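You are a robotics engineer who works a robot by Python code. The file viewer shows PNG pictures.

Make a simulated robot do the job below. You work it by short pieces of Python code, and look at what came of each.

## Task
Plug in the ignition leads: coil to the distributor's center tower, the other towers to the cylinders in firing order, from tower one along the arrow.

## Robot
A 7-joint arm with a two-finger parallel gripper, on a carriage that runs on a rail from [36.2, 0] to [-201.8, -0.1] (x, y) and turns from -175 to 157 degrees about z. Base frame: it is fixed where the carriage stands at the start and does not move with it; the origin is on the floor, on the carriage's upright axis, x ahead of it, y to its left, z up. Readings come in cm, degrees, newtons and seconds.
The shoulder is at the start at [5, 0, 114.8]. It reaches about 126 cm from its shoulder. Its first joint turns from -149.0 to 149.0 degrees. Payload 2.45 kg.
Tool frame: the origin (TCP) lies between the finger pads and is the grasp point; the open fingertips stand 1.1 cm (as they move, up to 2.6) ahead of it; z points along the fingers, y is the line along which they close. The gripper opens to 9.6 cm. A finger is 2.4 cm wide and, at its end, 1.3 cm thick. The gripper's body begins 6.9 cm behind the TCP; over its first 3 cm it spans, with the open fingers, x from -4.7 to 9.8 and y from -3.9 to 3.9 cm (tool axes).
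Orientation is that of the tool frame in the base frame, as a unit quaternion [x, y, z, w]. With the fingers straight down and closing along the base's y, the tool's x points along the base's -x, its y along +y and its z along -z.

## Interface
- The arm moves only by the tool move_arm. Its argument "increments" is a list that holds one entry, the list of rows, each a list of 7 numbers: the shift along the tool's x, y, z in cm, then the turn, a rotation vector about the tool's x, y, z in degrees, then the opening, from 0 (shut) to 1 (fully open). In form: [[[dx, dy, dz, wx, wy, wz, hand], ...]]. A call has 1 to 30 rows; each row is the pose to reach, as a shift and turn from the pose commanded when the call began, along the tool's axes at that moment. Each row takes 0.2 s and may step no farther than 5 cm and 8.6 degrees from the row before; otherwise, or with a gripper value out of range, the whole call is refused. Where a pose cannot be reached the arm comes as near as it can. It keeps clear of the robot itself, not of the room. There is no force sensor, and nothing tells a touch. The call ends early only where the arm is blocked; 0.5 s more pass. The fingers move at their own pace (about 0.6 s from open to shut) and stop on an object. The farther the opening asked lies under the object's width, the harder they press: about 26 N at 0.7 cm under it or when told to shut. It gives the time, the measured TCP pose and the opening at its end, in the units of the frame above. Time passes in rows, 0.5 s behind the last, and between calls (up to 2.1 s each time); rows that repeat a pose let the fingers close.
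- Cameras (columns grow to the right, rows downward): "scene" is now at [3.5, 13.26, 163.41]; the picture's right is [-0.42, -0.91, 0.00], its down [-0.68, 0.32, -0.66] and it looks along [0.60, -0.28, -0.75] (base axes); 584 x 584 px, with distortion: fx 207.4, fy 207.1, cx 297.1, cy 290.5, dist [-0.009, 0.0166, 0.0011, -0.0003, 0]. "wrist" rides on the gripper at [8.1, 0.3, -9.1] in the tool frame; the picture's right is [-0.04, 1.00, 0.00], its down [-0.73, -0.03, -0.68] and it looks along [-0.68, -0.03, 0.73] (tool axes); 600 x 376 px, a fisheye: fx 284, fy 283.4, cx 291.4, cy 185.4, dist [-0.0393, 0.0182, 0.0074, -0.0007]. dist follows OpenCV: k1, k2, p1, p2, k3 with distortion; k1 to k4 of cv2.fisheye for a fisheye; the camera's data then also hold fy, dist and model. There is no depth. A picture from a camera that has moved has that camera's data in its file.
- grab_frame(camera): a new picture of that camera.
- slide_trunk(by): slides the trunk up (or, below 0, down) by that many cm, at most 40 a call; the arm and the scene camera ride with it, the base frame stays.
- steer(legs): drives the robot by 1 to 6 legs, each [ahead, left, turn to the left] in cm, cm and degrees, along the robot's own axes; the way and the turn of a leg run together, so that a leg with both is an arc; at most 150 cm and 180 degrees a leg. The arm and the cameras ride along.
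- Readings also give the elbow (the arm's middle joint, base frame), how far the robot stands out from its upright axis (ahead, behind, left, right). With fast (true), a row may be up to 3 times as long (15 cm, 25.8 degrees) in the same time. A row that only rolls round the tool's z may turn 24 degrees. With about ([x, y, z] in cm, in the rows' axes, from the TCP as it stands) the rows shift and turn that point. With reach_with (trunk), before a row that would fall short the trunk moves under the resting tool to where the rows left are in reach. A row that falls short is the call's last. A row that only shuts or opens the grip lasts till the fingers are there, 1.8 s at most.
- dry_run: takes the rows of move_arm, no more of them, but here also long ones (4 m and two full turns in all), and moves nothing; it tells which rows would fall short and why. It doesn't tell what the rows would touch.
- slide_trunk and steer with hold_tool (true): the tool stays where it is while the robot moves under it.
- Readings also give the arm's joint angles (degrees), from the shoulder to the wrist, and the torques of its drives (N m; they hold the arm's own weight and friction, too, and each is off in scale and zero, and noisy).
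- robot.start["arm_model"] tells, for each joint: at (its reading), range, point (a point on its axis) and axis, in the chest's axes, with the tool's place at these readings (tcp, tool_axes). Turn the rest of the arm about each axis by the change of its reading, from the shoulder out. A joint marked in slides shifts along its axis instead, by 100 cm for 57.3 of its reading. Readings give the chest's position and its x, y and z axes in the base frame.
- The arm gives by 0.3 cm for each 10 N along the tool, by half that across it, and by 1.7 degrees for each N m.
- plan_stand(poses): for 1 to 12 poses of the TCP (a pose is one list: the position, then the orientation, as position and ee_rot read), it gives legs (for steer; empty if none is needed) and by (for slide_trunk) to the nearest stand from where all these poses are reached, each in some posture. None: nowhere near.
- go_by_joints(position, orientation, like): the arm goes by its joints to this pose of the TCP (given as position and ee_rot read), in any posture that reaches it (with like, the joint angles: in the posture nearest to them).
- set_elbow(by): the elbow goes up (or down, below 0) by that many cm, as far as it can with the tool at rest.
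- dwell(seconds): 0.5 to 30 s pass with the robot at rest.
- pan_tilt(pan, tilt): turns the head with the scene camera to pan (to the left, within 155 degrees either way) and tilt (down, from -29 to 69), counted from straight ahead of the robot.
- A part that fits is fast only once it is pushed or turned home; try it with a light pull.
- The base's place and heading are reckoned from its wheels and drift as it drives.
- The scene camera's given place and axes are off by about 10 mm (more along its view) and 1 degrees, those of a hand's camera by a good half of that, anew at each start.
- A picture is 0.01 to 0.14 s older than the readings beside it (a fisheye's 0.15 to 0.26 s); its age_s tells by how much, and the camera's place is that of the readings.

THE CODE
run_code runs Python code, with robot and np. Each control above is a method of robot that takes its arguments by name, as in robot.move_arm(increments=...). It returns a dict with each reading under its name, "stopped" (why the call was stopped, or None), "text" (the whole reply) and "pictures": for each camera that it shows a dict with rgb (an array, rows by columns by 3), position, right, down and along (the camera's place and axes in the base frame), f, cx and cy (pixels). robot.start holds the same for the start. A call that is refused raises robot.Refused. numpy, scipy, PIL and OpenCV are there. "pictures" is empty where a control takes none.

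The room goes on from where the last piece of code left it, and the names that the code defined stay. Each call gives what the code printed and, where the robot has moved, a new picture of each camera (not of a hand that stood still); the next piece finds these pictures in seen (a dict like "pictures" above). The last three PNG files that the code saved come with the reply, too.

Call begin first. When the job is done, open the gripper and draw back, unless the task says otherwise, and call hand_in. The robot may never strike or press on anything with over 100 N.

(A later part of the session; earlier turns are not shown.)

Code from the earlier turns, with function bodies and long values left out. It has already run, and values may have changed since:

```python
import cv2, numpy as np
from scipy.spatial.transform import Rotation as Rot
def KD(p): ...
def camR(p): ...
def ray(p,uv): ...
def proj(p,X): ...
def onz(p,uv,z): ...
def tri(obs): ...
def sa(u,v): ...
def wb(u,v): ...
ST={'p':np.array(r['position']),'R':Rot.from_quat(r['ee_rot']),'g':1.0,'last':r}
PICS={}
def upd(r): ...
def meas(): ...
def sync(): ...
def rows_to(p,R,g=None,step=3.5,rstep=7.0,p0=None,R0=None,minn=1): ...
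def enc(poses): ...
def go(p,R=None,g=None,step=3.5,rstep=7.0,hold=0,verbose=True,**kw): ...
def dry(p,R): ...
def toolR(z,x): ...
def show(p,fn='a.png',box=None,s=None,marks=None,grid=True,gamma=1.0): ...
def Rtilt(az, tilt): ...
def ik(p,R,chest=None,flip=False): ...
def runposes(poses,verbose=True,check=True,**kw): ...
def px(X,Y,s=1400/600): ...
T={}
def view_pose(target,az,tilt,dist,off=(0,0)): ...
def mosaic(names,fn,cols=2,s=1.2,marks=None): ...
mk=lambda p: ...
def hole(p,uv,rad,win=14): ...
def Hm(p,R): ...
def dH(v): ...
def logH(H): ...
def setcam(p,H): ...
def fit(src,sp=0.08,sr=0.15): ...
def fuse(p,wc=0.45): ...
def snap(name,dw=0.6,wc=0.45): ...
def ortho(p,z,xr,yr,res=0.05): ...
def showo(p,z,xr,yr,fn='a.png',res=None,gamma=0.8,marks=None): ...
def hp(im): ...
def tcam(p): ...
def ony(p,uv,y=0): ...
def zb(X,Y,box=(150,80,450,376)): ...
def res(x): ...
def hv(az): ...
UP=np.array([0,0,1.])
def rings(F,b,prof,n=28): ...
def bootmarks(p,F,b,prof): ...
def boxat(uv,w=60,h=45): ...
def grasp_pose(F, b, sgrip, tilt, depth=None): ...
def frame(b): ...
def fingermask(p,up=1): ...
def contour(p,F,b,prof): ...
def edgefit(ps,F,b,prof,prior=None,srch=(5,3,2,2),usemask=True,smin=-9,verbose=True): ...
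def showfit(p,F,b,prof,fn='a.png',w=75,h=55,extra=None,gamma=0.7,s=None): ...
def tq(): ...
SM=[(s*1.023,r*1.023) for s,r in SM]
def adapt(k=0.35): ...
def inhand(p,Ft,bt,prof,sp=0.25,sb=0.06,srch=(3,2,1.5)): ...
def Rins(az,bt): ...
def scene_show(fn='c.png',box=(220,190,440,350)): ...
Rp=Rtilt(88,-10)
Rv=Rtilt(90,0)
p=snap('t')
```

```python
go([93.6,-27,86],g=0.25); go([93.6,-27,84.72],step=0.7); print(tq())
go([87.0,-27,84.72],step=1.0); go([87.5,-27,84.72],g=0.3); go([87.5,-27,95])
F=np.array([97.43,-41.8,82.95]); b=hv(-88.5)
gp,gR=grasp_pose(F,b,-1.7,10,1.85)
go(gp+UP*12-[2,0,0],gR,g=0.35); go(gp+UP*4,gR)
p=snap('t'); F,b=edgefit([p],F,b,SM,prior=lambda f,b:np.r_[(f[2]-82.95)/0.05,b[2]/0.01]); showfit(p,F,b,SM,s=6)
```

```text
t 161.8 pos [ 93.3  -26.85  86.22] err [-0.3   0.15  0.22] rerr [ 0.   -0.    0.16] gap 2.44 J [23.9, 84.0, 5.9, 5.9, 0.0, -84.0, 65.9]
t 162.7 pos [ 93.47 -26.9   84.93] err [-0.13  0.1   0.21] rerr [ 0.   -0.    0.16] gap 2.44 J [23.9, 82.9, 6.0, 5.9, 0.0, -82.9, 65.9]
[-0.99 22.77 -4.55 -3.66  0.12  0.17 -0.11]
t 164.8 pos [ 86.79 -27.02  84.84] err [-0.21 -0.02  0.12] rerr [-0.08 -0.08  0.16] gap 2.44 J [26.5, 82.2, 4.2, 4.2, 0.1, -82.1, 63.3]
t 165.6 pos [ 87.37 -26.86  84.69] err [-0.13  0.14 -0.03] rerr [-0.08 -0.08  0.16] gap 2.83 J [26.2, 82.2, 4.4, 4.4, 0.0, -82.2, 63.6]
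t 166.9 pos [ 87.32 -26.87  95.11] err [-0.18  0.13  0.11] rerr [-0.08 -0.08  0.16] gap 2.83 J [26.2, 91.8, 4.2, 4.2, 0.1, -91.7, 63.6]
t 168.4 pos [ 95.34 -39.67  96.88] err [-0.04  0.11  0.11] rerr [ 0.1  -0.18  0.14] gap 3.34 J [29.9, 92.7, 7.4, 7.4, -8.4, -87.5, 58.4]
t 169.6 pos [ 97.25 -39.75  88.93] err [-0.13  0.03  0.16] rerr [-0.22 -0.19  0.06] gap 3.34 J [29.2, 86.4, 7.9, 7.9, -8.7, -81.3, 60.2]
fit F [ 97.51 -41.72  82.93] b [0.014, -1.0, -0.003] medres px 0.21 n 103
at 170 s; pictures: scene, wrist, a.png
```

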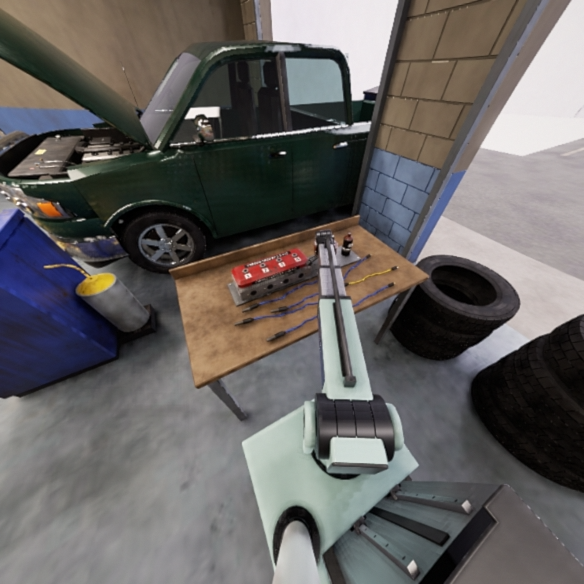

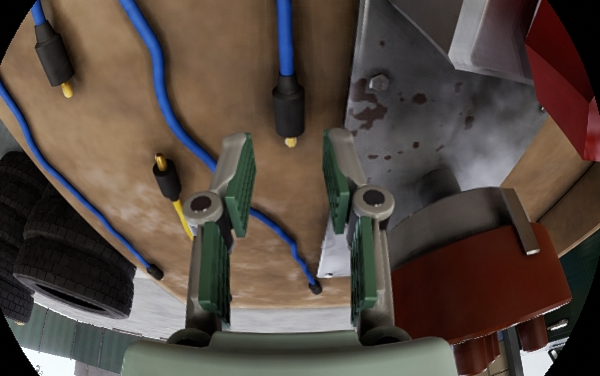

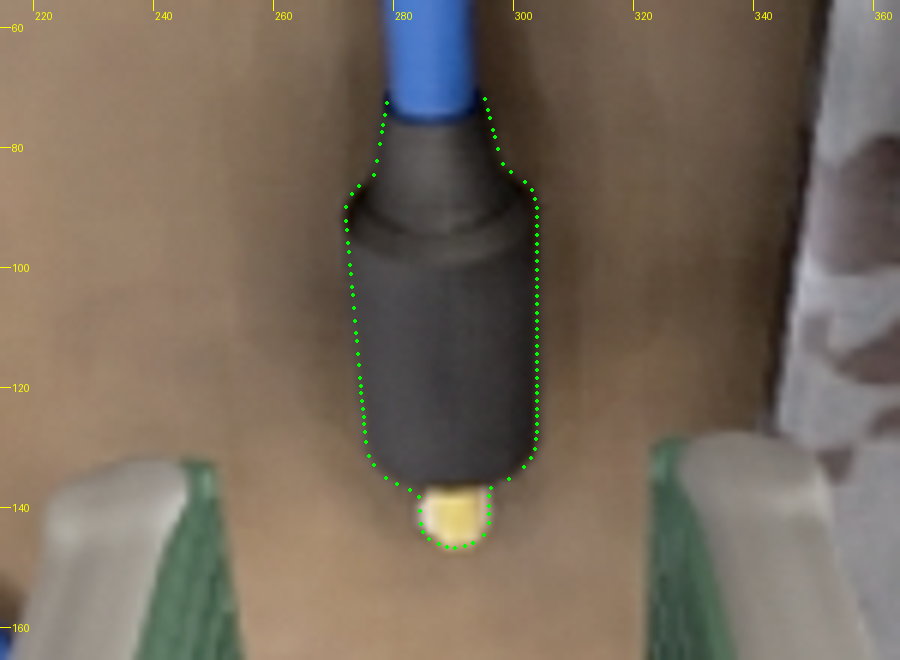

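```python
ST['p']=ST['p']+[-0.13,0.08,0.12]; ST['R']=Rot.from_rotvec(np.radians([-0.07,-0.1,0.12]))*ST['R']
def Hnow(wc=0.5):
    Ht=Hm(*meas()); b=logH(np.linalg.inv(Ht)@Hm(ST['p'],ST['R']))
    return Ht@dH(b*(wc if np.linalg.norm(b[:3])<0.35 else 0))
def pick(F,b,prof,sgrip,tilt,zt,g0=0.35,name='pk'):
    gp,gR=grasp_pose(F,b,sgrip,tilt,1.0)
    gp=gp+gR.apply([0,0,1])*(zt-gp[2])/gR.apply([0,0,1])[2]
    go(gp+UP*1.2,gR,g=g0,step=1.5,verbose=False); t0=tq(); go(gp,step=0.6,hold=1); print(t0,tq())
    p=snap(name+'a'); F2,b2=edgefit([p],F,b,prof,prior=lambda f,bb:np.r_[(f[2]-F[2])/0.05,(bb[2]-b[2])/0.01],srch=(3,2,2))
    go(gp,g=0.0,hold=3)
    Hi=np.linalg.inv(p['H']); Ft=Hi[:3,:3]@F2+Hi[:3,3]; bt=Hi[:3,:3]@b2; print('before closing',Ft,bt.round(3).tolist())
    Ft[1]=0.08; bt[1]=0; bt/=np.linalg.norm(bt)
    return Ft,bt
Ft,bt=pick(F,b,SM,-1.7,10,84.78)
go(ST['p']+[-1,0,6],step=2)
p=snap('t'); f_,b_=inhand(p,Ft,bt,SM); showfit(tcam(p),f_,b_,SM,'a.png',s=6)
```

```text
t 172.0 pos [ 97.46 -39.73  84.83] err [-0.02 -0.02  0.05] rerr [ 0.18 -0.02 -0.05] gap 3.34 J [29.1, 83.3, 8.1, 8.1, -8.5, -78.6, 61.4]
[-1.39 25.96 -4.76 -2.85 -0.1   0.21 -0.09] [-0.69 26.01 -4.14 -3.87  0.02  0.15 -0.05]
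fit F [ 97.48 -41.7   82.92] b [0.026, -1.0, -0.004] medres px 0.25 n 114
t 173.8 pos [ 97.44 -39.73  84.83] err [-0.04 -0.02  0.05] rerr [ 0.18 -0.    0.11] gap 1.81 J [29.1, 83.3, 8.1, 8.1, -8.5, -78.7, 61.4]
before closing [-1.69 -0.01  2.18] [-0.985, 0.012, 0.173]
t 175.2 pos [ 96.61 -39.89  90.77] err [ 0.13 -0.18 -0.01] rerr [0.26 0.08 0.1 ] gap 1.81 J [29.5, 87.9, 7.8, 7.8, -8.4, -83.1, 60.3]
in hand F [-1.69  0.09  2.18] b [-0.984, 0.003, 0.177] beta -79.8 tip [-3.1   0.09  2.43]
at 176 s; pictures: scene, wrist, a.png
```

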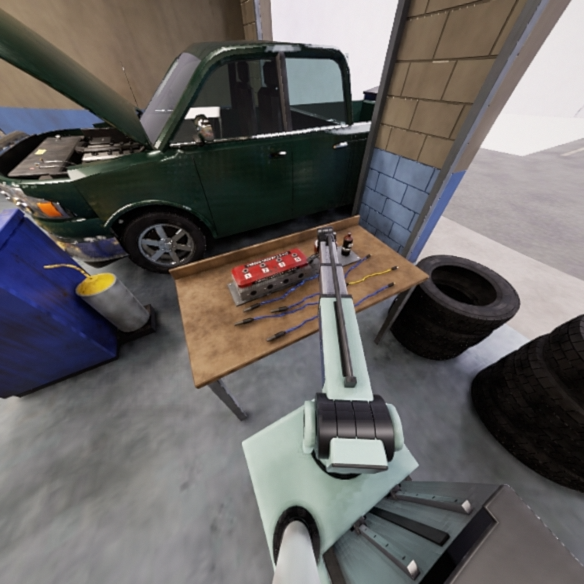

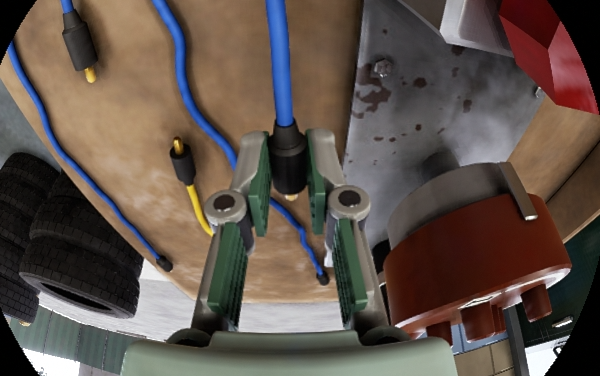

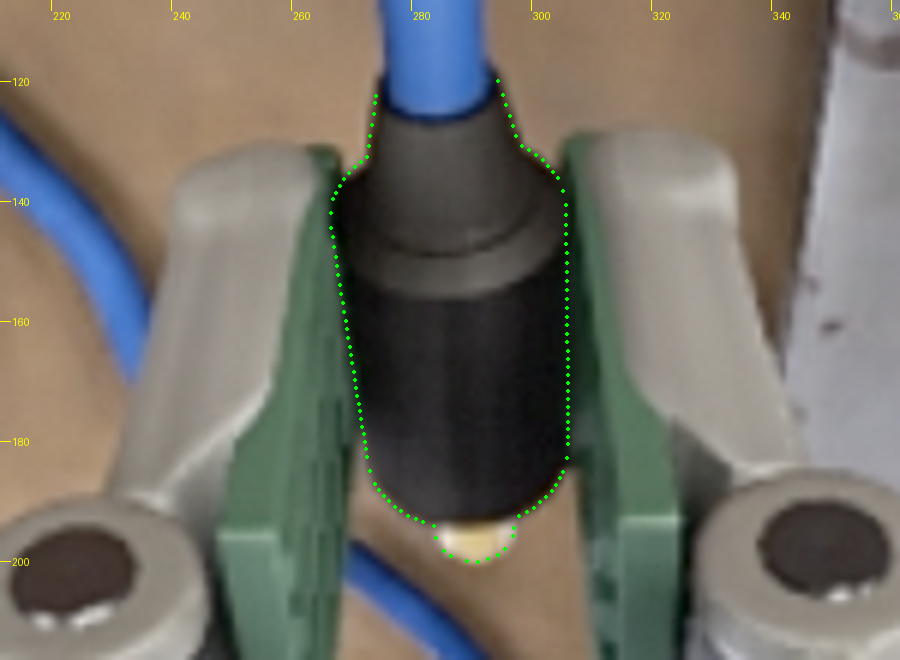

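```python
Ft,bt=f_,b_
go([90,-42,94],Rtilt(80,-10),step=2)
go([78,-50,96],Rtilt(70,0),step=2)
scene_show('a.png')
go([80,-50,101],Rtilt(45,35),step=2,rstep=5)
go([90,-50,103],Rins(35,bt),step=2,rstep=5)
p=snap('t'); f_,b_=inhand(p,Ft,bt,SM); scene_show('b.png')
```

```text
t 177.2 pos [ 90.03 -41.93  93.88] err [ 0.03  0.07 -0.12] rerr [-0.01  0.06  0.39] gap 1.81 J [33.4, 90.4, 6.7, 6.7, -9.2, -86.4, 66.4]
t 179.4 pos [ 77.93 -49.93  95.95] err [-0.07  0.07 -0.05] rerr [0.19 0.13 0.3 ] gap 1.81 J [47.8, 92.4, 6.1, 6.1, -0.1, -92.6, 61.8]
t 181.7 pos [ 80.07 -50.06 100.91] err [ 0.07 -0.06 -0.09] rerr [0.39 0.1  0.27] gap 1.81 J [56.8, 93.1, 7.0, 7.0, 34.8, -99.9, 82.0]
t 184.3 pos [ 89.97 -49.95 102.86] err [-0.03  0.05 -0.14] rerr [ 0.44 -0.05  0.25] gap 1.81 J [57.5, 83.7, 8.1, 8.1, 79.8, -91.7, 83.7]
in hand F [-1.66  0.08  2.18] b [-0.983, 0.004, 0.186] beta -79.3 tip [-3.07  0.09  2.45]
at 185 s; pictures: scene, wrist, a.png, b.png
```

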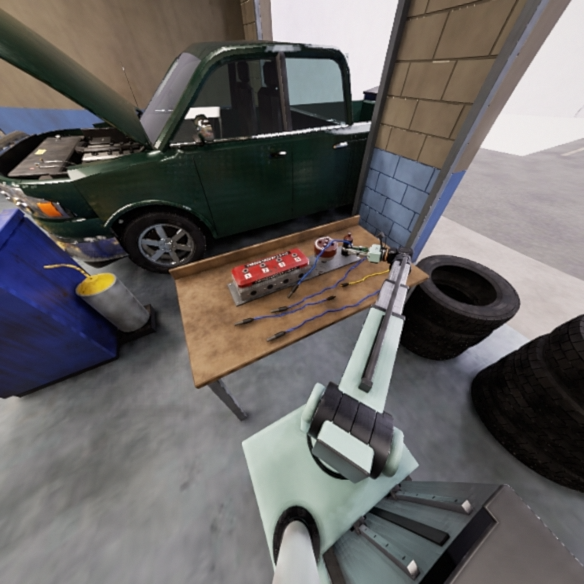

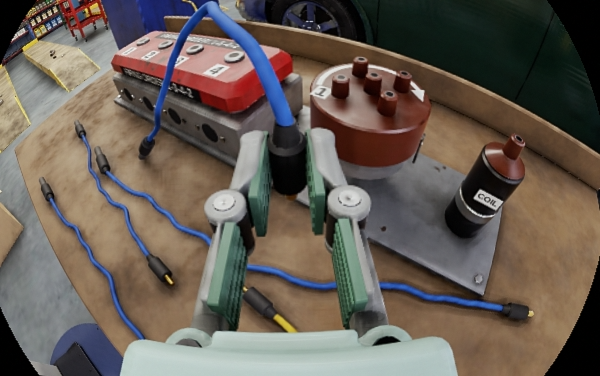

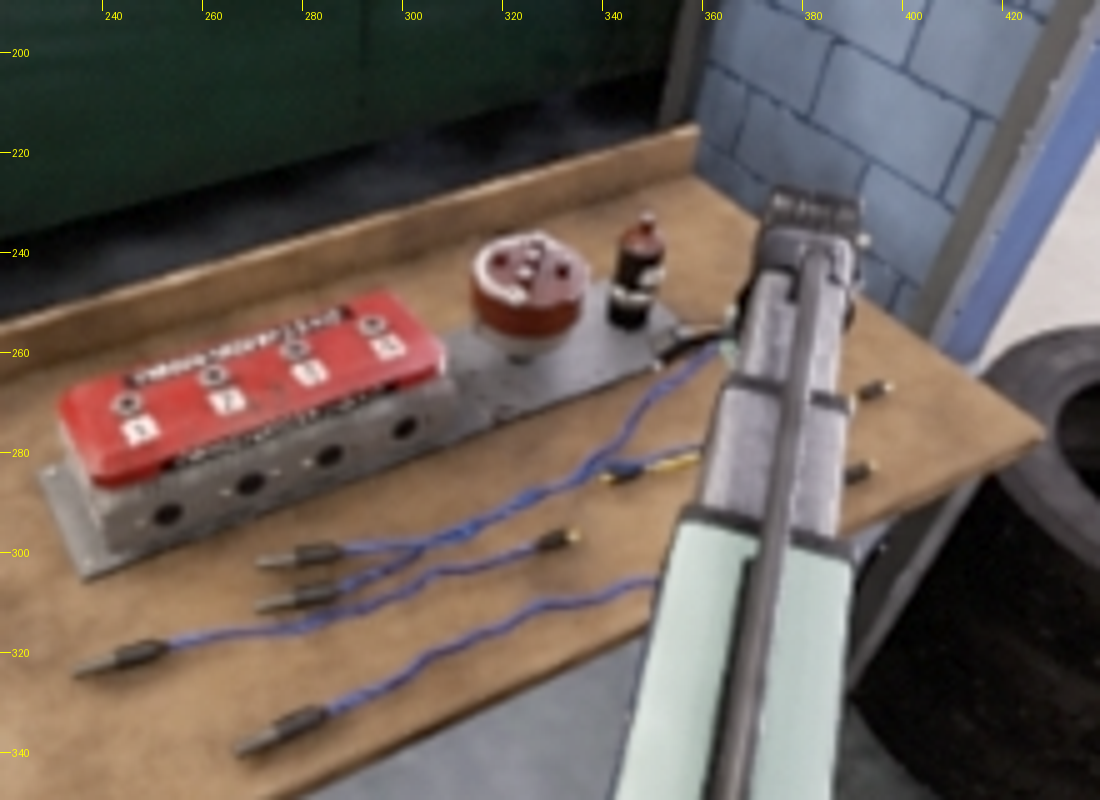

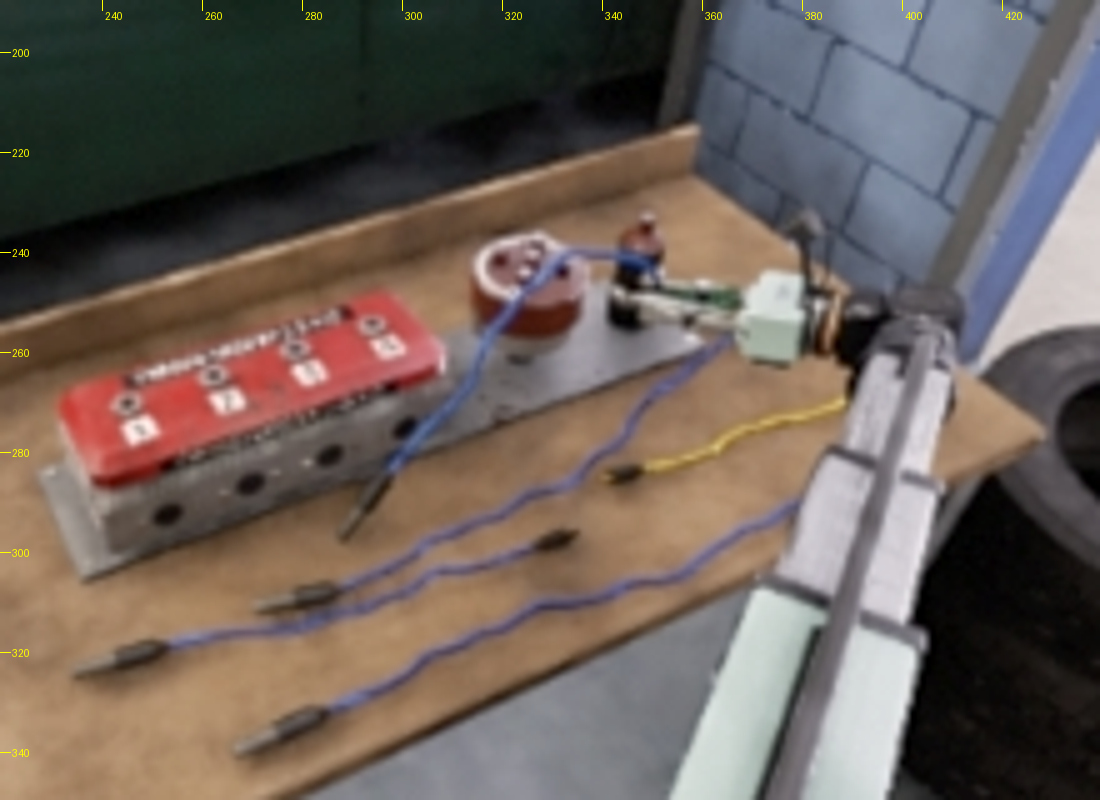

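```python
ST['p']=ST['p']+[0.02,0.02,-0.09]; ST['R']=Rot.from_rotvec(np.radians([0.3,0.06,0.27]))*ST['R']
Ft=np.array([-1.68,0.085,2.18]); bt=np.array([-0.984,0.003,0.18]); bt/=np.linalg.norm(bt)
def tip_t(prof): return Ft+bt*prof[0][0]
def tcp_for(tipw,R,prof): return np.array(tipw)-R.apply(tip_t(prof))
Ri=Rins(30,bt)
def look_hole(k,prof,name='t',fn='a.png',win=8):
    p=snap(name); X=T[k]; rad=(0.68 if k in('C1','C2','C3','C4') else 0.33)*284/np.linalg.norm(X-p['position'])
    out={}
    for kk in T:
        d=np.linalg.norm(T[kk]-p['position']); r_=(0.68 if kk in('C1','C2','C3','C4') else 0.33)*284/d
        h=hole(p,proj(p,T[kk]),r_,win=win)
        if h: out[kk]=(h[1],onz(p,h[1],T[kk][2])); print('  ',kk,h[1],'offset',out[kk][1]-T[kk],'r',round(np.sqrt(h[2]/np.pi)*d/284,2))
    tw=p['H'][:3,:3]@tip_t(prof)+p['H'][:3,3]; print('tip - socket',tw-X)
    if fn:
        q=tcam(p); C,uv,N=contour(q,Ft,bt,prof)
        show(p,fn,box=(215,105,365,275),marks=np.vstack([uv[::2],proj(p,np.array(list(T.values())))]+[o[0][None] for o in out.values()]),gamma=0.7,s=5.5)
    p['holes']=out; return p
go(tcp_for(T['T4']+UP*2.6-hv(30)*8,Ri,SM),Ri,step=2)
go(tcp_for(T['T4']+UP*2.6,Ri,SM),Ri,step=2)
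p=look_hole('T4',SM,'h0'); scene_show('b.png')
```

```text
t 187.2 pos [103.4  -54.57 104.19] err [ 0.09 -0.14  0.08] rerr [ 0.04  0.09 -0.23] gap 1.81 J [51.4, 85.4, 10.8, 10.7, 80.2, -80.6, 87.3]
t 188.8 pos [110.24 -50.43 104.16] err [0.   0.   0.05] rerr [ 0.14  0.05 -0.14] gap 1.81 J [46.0, 85.5, 11.2, 11.2, 80.5, -75.4, 88.3]
   T1 [184.52 250.59] offset [-0.25 -0.14  0.  ] r 0.15
   T4 [291.91 221.11] offset [-0.11 -0.    0.  ] r 0.31
   T2 [248.95 288.1 ] offset [-0.09 -0.02  0.  ] r 0.35
   C3 [ 79.18 146.06] offset [-0.27 -2.24  0.  ] r 0.33
   CO [471.96 337.7 ] offset [-0.01 -0.    0.  ] r 0.34
tip - socket [-0.01 -0.01  2.63]
at 191 s; pictures: scene, wrist, a.png, b.png
```

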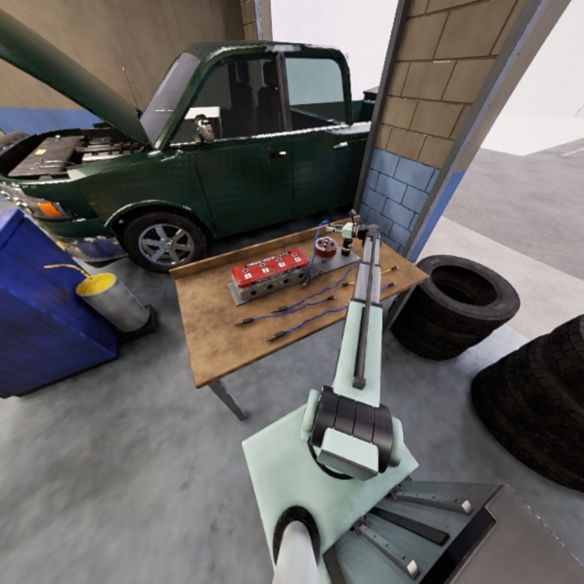

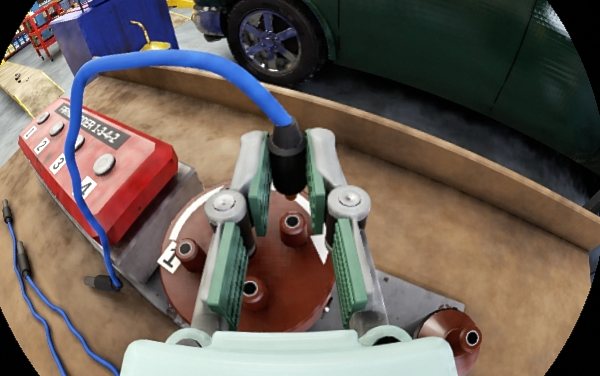

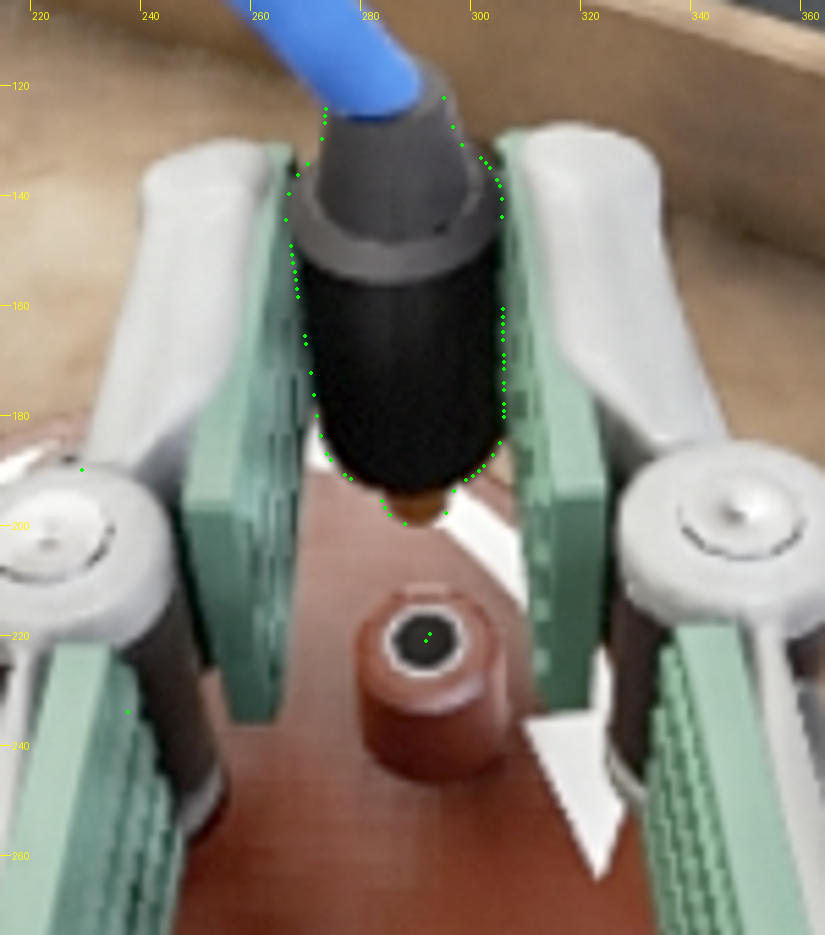

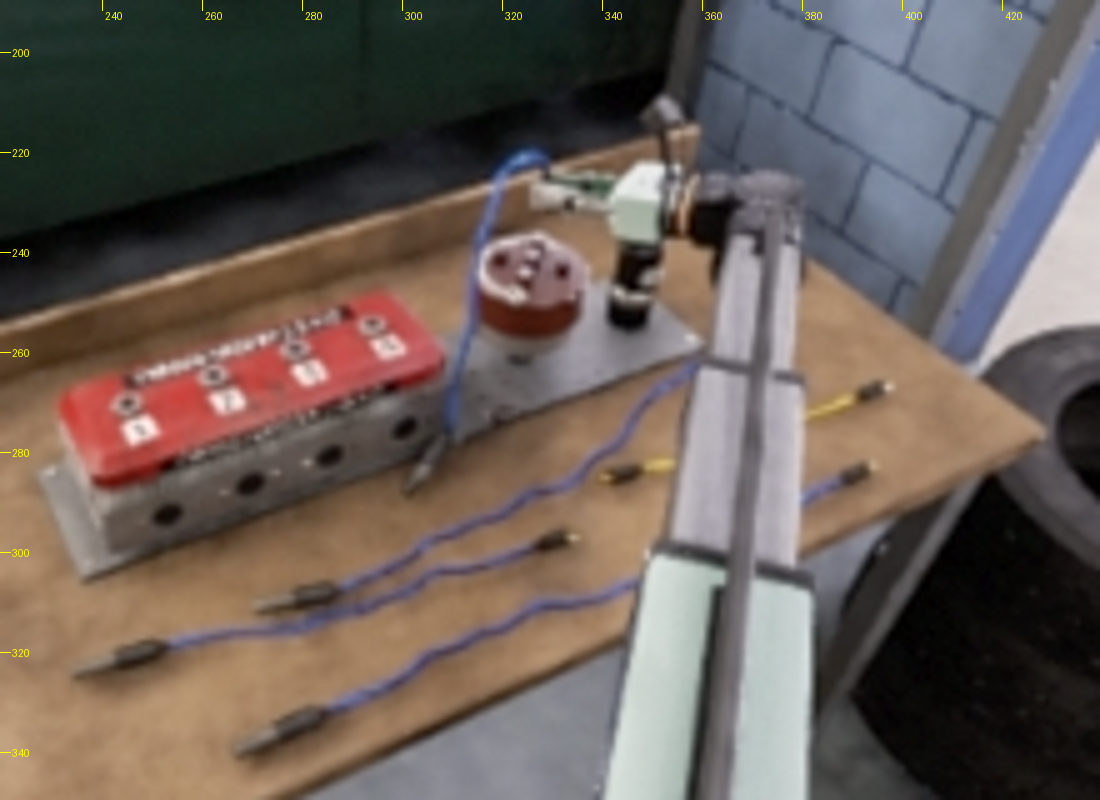

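```python
def jac(pt):
    p,R=meas(); c=np.array(ST['last']['chest position']); S=c+[5,0,0]; z=R.apply([0,0,1]); w=p-21.66*z; a=(w-S)/np.linalg.norm(w-S)
    j1=np.radians(ST['last']['joint angles'][0]); ax2=np.array([-np.sin(j1),-np.cos(j1),0])
    ax6=Rot.from_rotvec(a*np.radians(ST['last']['joint angles'][4])).apply(ax2)
    return np.array([np.cross(-UP,pt-S)/100,np.cross(ax2,pt-S)/100,a,a,np.cross(a,pt-w)/100,np.cross(ax6,pt-w)/100,np.cross(z,pt-w)/100])
SIG=np.array([.35,.35,.4,.4,.06,.06,.06])
def force(t0,prof=None):
    p,R=meas(); pt=p+R.apply(Ft+bt*0.5); J=jac(pt)
    return np.linalg.lstsq(J/SIG[:,None],-(tq()-t0)/SIG,rcond=None)[0]
def descend(tgt,R,prof,hs,fmax=12,t0=None):
    log=[]
    for h in hs:
        go(tcp_for(tgt+UP*h,R,prof),R,verbose=False,hold=1,step=1.0)
        if t0 is None: t0=tq()
        f=force(t0); mp,mR=meas(); tw=mp+mR.apply(tip_t(prof))
        print(f'h {h:5.2f} tip',tw-tgt,'F',f.round(1),'rerr',np.degrees((mR*R.inv()).as_rotvec()).round(1),'gap',ST['last']['finger_gap']); log.append((h,f))
        if np.linalg.norm(f)>fmax: break
    return t0,log
tg=T['T4']+[-0.09,0,0]
go(tcp_for(tg+UP*1.0,Ri,SM),Ri,step=1); p=look_hole('T4',SM,'h1')
t0,log=descend(tg,Ri,SM,[0.5,0.3,0.1,-0.1,-0.3,-0.5,-0.7],fmax=6)
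p=look_hole('T4',SM,'h2','b.png')
```

```text
t 194.0 pos [110.3  -50.3  102.63] err [0.15 0.13 0.12] rerr [ 0.1  -0.06 -0.07] gap 1.81 J [46.0, 84.4, 11.2, 11.2, 80.8, -75.2, 87.1]
   T4 [291.08 207.27] offset [-0.04 -0.    0.  ] r 0.31
   T2 [247.  279.9] offset [ 0.01 -0.19  0.  ] r 0.23
   C2 [ 55.37 121.46] offset [ 0.07 -2.35  0.  ] r 0.33
   C1 [ 39.87 112.71] offset [-0.34 -2.51  0.  ] r 0.36
   CO [486.76 333.46] offset [-0.   -0.08  0.  ] r 0.34
tip - socket [-0.02 -0.02  1.1 ]
h  0.50 tip [-0.06 -0.01  0.53] F [0. 0. 0.] rerr [ 0.1  0.  -0.1] gap 1.81
h  0.30 tip [-0.05 -0.04  0.32] F [-0.1 -0.1 -0. ] rerr [ 0.2 -0.  -0.2] gap 1.81
h  0.10 tip [-0.14 -0.16  0.06] F [-0.3 -0.4  0. ] rerr [ 0.1 -0.1 -0.2] gap 1.81
h -0.10 tip [ 0.01 -0.1  -0.14] F [ 0.7  0.2 -0.1] rerr [ 0.2 -0.  -0.2] gap 1.81
h -0.30 tip [ 0.14 -0.06 -0.21] F [3.8 2.3 0.2] rerr [ 0.2 -0.  -0.2] gap 1.81
h -0.50 tip [ 0.08  0.01 -0.5 ] F [3.5 3.  2.9] rerr [ 0.3 -0.2  0.1] gap 1.81
h -0.70 tip [ 0.11 -0.03 -0.42] F [3.6 2.8 4.1] rerr [ 0.3 -0.4 -0.2] gap 1.81
   C3 [ 68.31 128.6 ] offset [-0.17 -2.67  0.  ] r 0.35
   C2 [ 48.1  116.93] offset [-0.5  -3.02  0.  ] r 0.42
   C1 [ 36.35 106.55] offset [-0.29 -3.48  0.  ] r 0.38
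   CO [504.65 326.56] offset [-0.   -0.05  0.  ] r 0.34
tip - socket [-0.03 -0.02 -0.6 ]
at 202 s; pictures: scene, wrist, a.png, b.png
```

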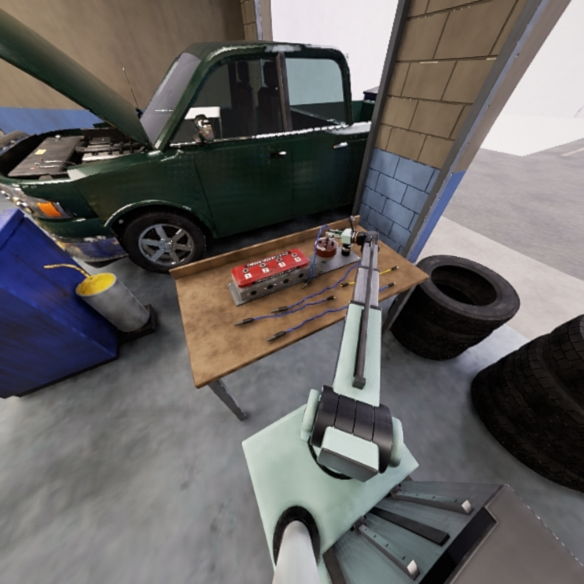

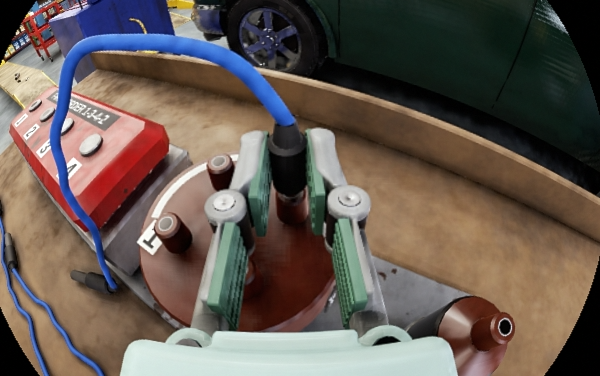

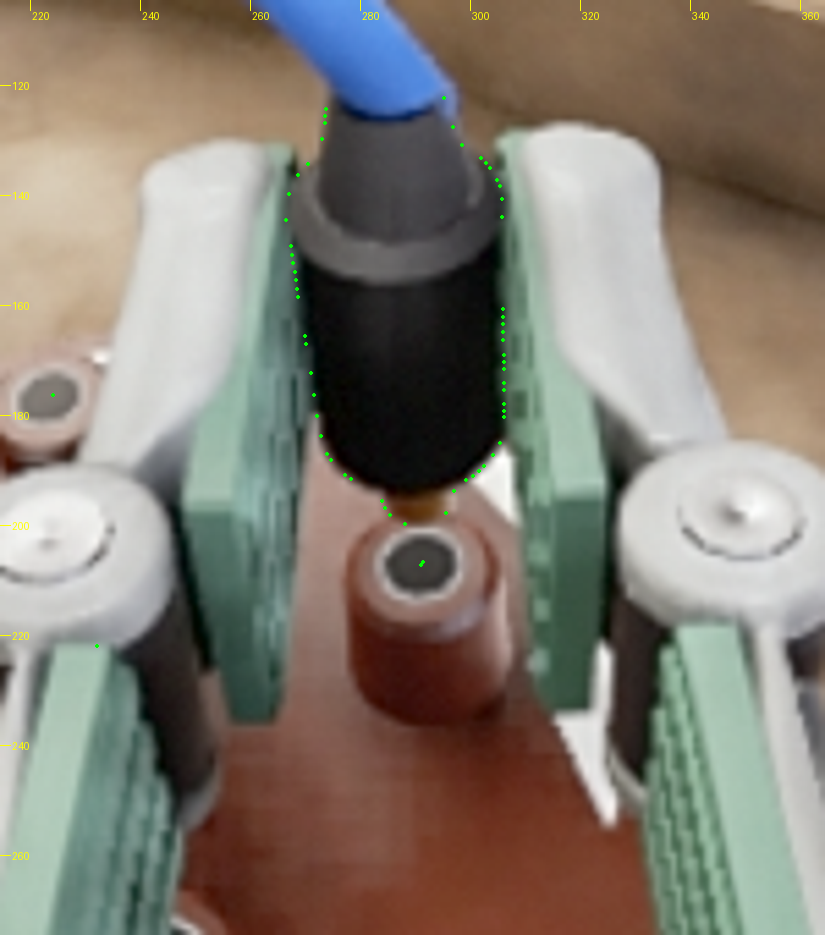

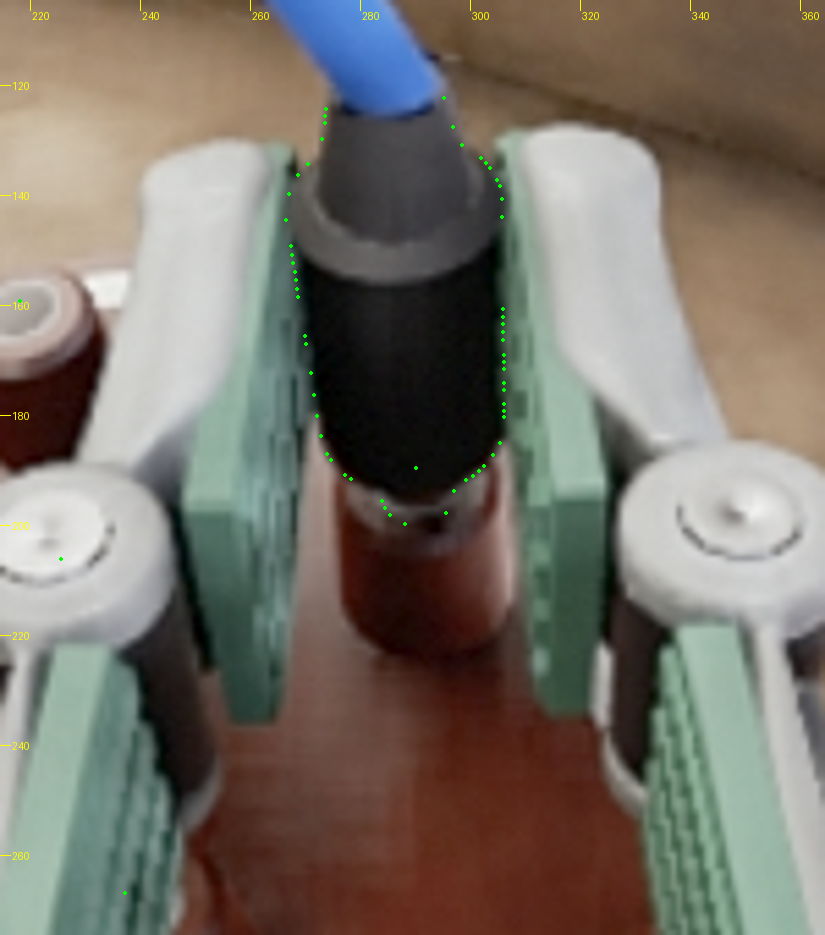

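```python
tg=tg+[0.11,0.08,0]
t0,log=descend(tg,Ri,SM,[-0.7,-0.9,-1.05,-1.2,-1.35,-1.5,-1.65,-1.8],fmax=22,t0=t0)
p=look_hole('T4',SM,'h3','b.png')
```

```text
h -0.70 tip [ 0.01 -0.18 -0.62] F [1.6 1.7 3.2] rerr [ 0.3 -0.3 -0.3] gap 1.81
h -0.90 tip [ 0.03 -0.07 -0.75] F [1.1 1.3 3. ] rerr [ 0.2 -0.2 -0.2] gap 1.81
h -1.05 tip [-0.02 -0.16 -0.86] F [1.7 1.6 4.6] rerr [ 0.3 -0.4 -0.3] gap 1.81
h -1.20 tip [ 0.02 -0.08 -0.88] F [1.6 1.2 6.3] rerr [ 0.3 -0.4 -0.3] gap 1.81
h -1.35 tip [-0.03 -0.08 -0.96] F [1.9 1.  8.3] rerr [ 0.3 -0.4 -0.3] gap 1.81
h -1.50 tip [ 0.03 -0.07 -1.04] F [ 2.3  0.9 10. ] rerr [ 0.4 -0.6 -0.1] gap 1.81
h -1.65 tip [ 0.05 -0.07 -1.08] F [ 0.3  0.8 12. ] rerr [ 0.6 -0.9 -0.2] gap 1.81
h -1.80 tip [ 0.06 -0.1  -1.31] F [0.6 2.2 9. ] rerr [ 0.5 -0.6 -0. ] gap 1.81
   C3 [ 67.29 122.01] offset [ 0.22 -2.24  0.  ] r 0.3
   CO [514.93 322.91] offset [ 0.05 -0.13  0.  ] r 0.34
tip - socket [-0.01 -0.05 -1.34]
at 206 s; pictures: scene, wrist, b.png
```

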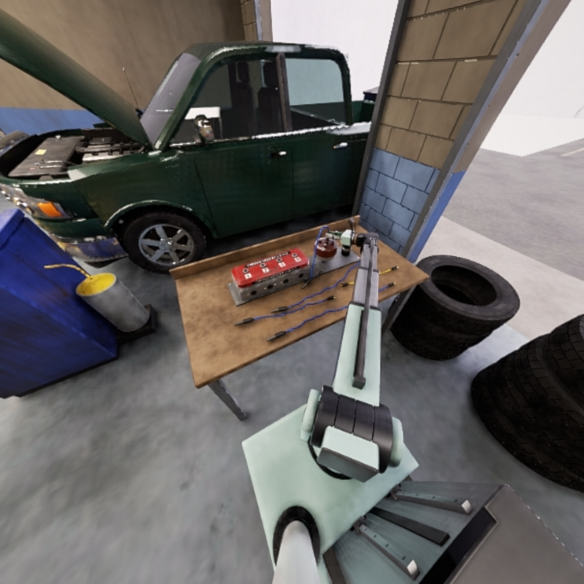

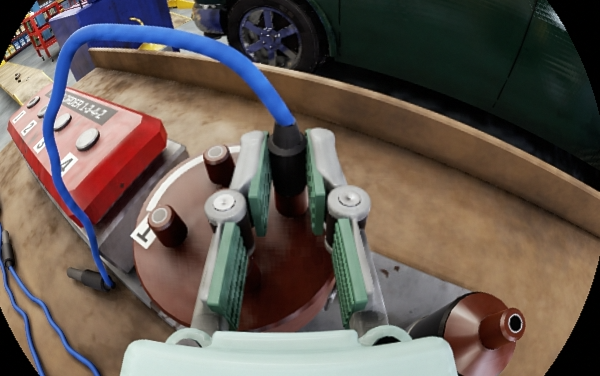

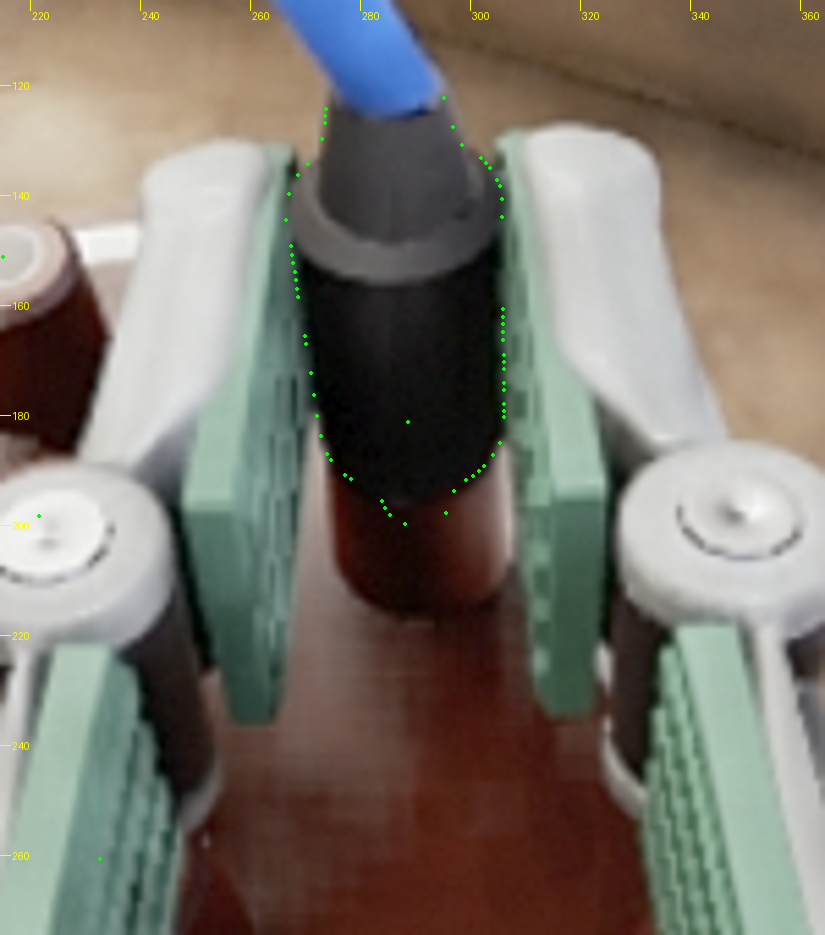

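```python
t0,log=descend(tg,Ri,SM,[-1.95,-2.1,-2.25,-2.4,-2.55],fmax=20,t0=t0)
p=look_hole('T4',SM,'h3','b.png')
print('pull'); t0,log=descend(tg,Ri,SM,[-1.8,-1.5,-1.35,-1.2],fmax=25,t0=t0)
```

```text
h -1.95 tip [-0.09  0.01 -1.48] F [ 0.9  1.8 11. ] rerr [ 0.5 -0.6 -0. ] gap 1.81
h -2.10 tip [-0.08  0.02 -1.48] F [ 0.7  1.6 13.1] rerr [ 0.6 -0.9 -0.2] gap 1.81
h -2.25 tip [-0.1   0.01 -1.5 ] F [ 0.9  0.5 17.6] rerr [ 0.4 -0.7 -0.2] gap 1.81
h -2.40 tip [-0.09  0.02 -1.49] F [ 1.4 -0.2 19.9] rerr [ 0.4 -1.1 -0.2] gap 1.81
!! far from commanded [-0.16 -0.01  1.02]
h -2.55 tip [-0.08  0.02 -1.48] F [ 1.2 -0.5 22.7] rerr [ 0.5 -1.2 -0.2] gap 1.81
   C3 [ 62.92 125.21] offset [-0.45 -2.29  0.  ] r 0.41
   CO [516.59 321.49] offset [-0.1  -0.01  0.  ] r 0.34
tip - socket [-0.11  0.01 -1.47]
pull
h -1.80 tip [-0.09  0.02 -1.49] F [0.5 0.8 8.8] rerr [ 0.4 -0.8  0. ] gap 1.81
h -1.50 tip [-0.1   0.01 -1.48] F [-0.3  1.2  2.6] rerr [ 0.2 -0.3 -0.2] gap 1.81
h -1.35 tip [-0.1   0.   -1.48] F [0.6 1.9 0.6] rerr [0. 0. 0.] gap 1.81
h -1.20 tip [-0.09  0.01 -1.47] F [ 1.1  2.4 -3.7] rerr [-0.   0.1 -0.1] gap 1.81
at 212 s; pictures: scene, wrist, b.png
```

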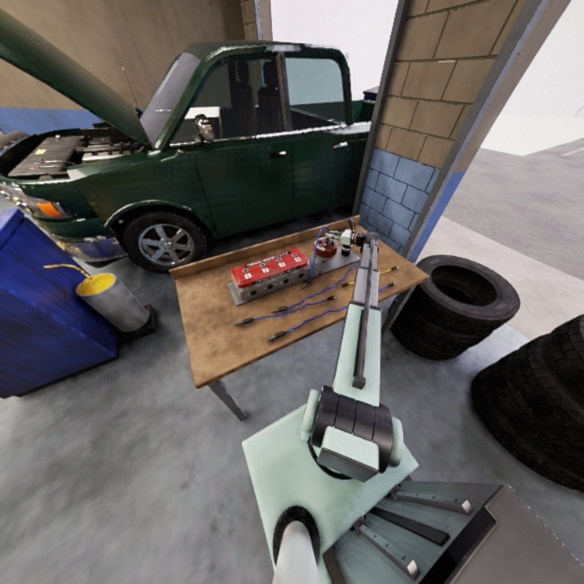

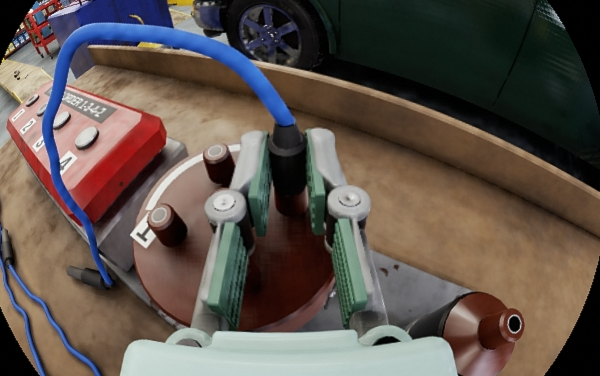

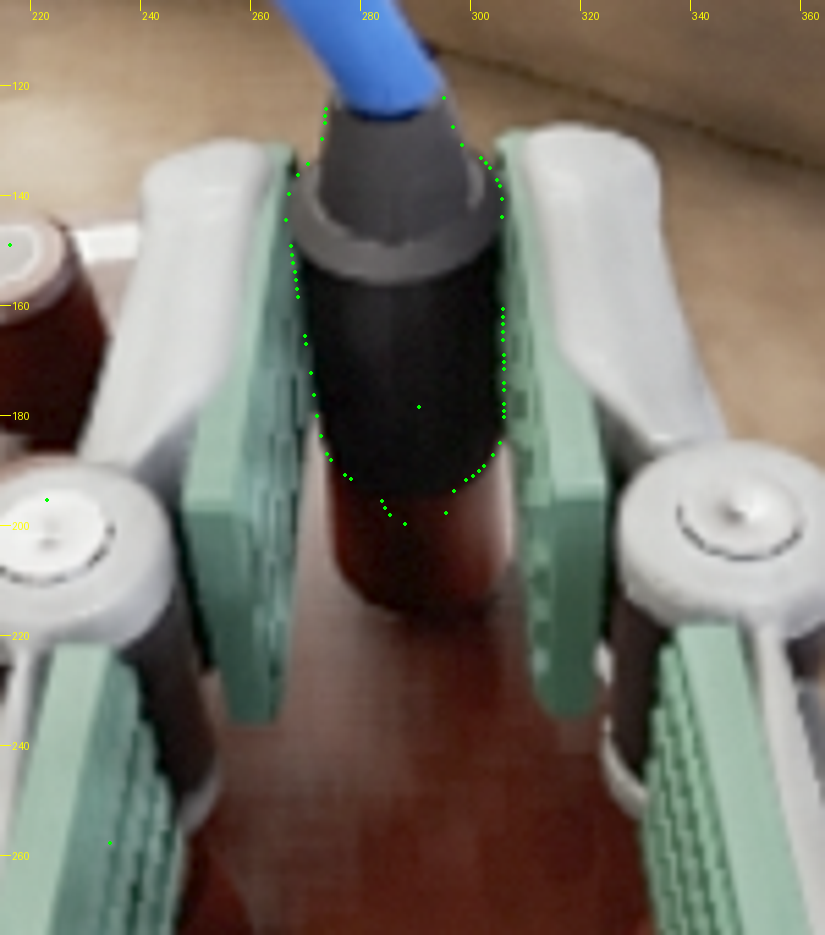

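```python
def release(tg,R,prof,h,az,g=0.3,back=7,up=1.0):
    go(tcp_for(tg+UP*h,R,prof),R,verbose=False,hold=1)
    go(ST['p'],g=g,hold=3,verbose=False)
    go(ST['p']-hv(az)*3+UP*up*0.3,step=1.0,verbose=False)
    go(ST['p']-hv(az)*(back-3)+UP*up*0.7,step=2.0)
release(tg,Ri,SM,-1.48,30,back=12,up=2)
p=snap('t'); show(p,'a.png',s=1.6)
go([88,-52,104],Rtilt(20,60),g=1.0)
go([88,-34,101],Rtilt(10,55))
p=snap('f0'); show(p,'b.png'); scene_show()
```

```text
t 216.9 pos [ 99.87 -56.41 101.85] err [ 0.   -0.06 -0.18] rerr [0.   0.01 0.03] gap 2.82 J [54.0, 83.8, 10.6, 10.6, 80.3, -83.1, 85.1]
t 218.9 pos [ 88.24 -52.12 103.93] err [ 0.24 -0.12 -0.07] rerr [-0.19 -0.09 -0.3 ] gap 9.57 J [57.2, 90.0, 6.7, 6.7, 59.3, -78.7, 96.4]
t 220.6 pos [ 88.01 -34.06 100.89] err [ 0.01 -0.06 -0.11] rerr [-0.25 -0.16 -0.3 ] gap 9.57 J [44.4, 88.4, 1.9, 1.9, 49.9, -60.1, 110.8]
at 221 s; pictures: scene, wrist, a.png, b.png, c.png
```

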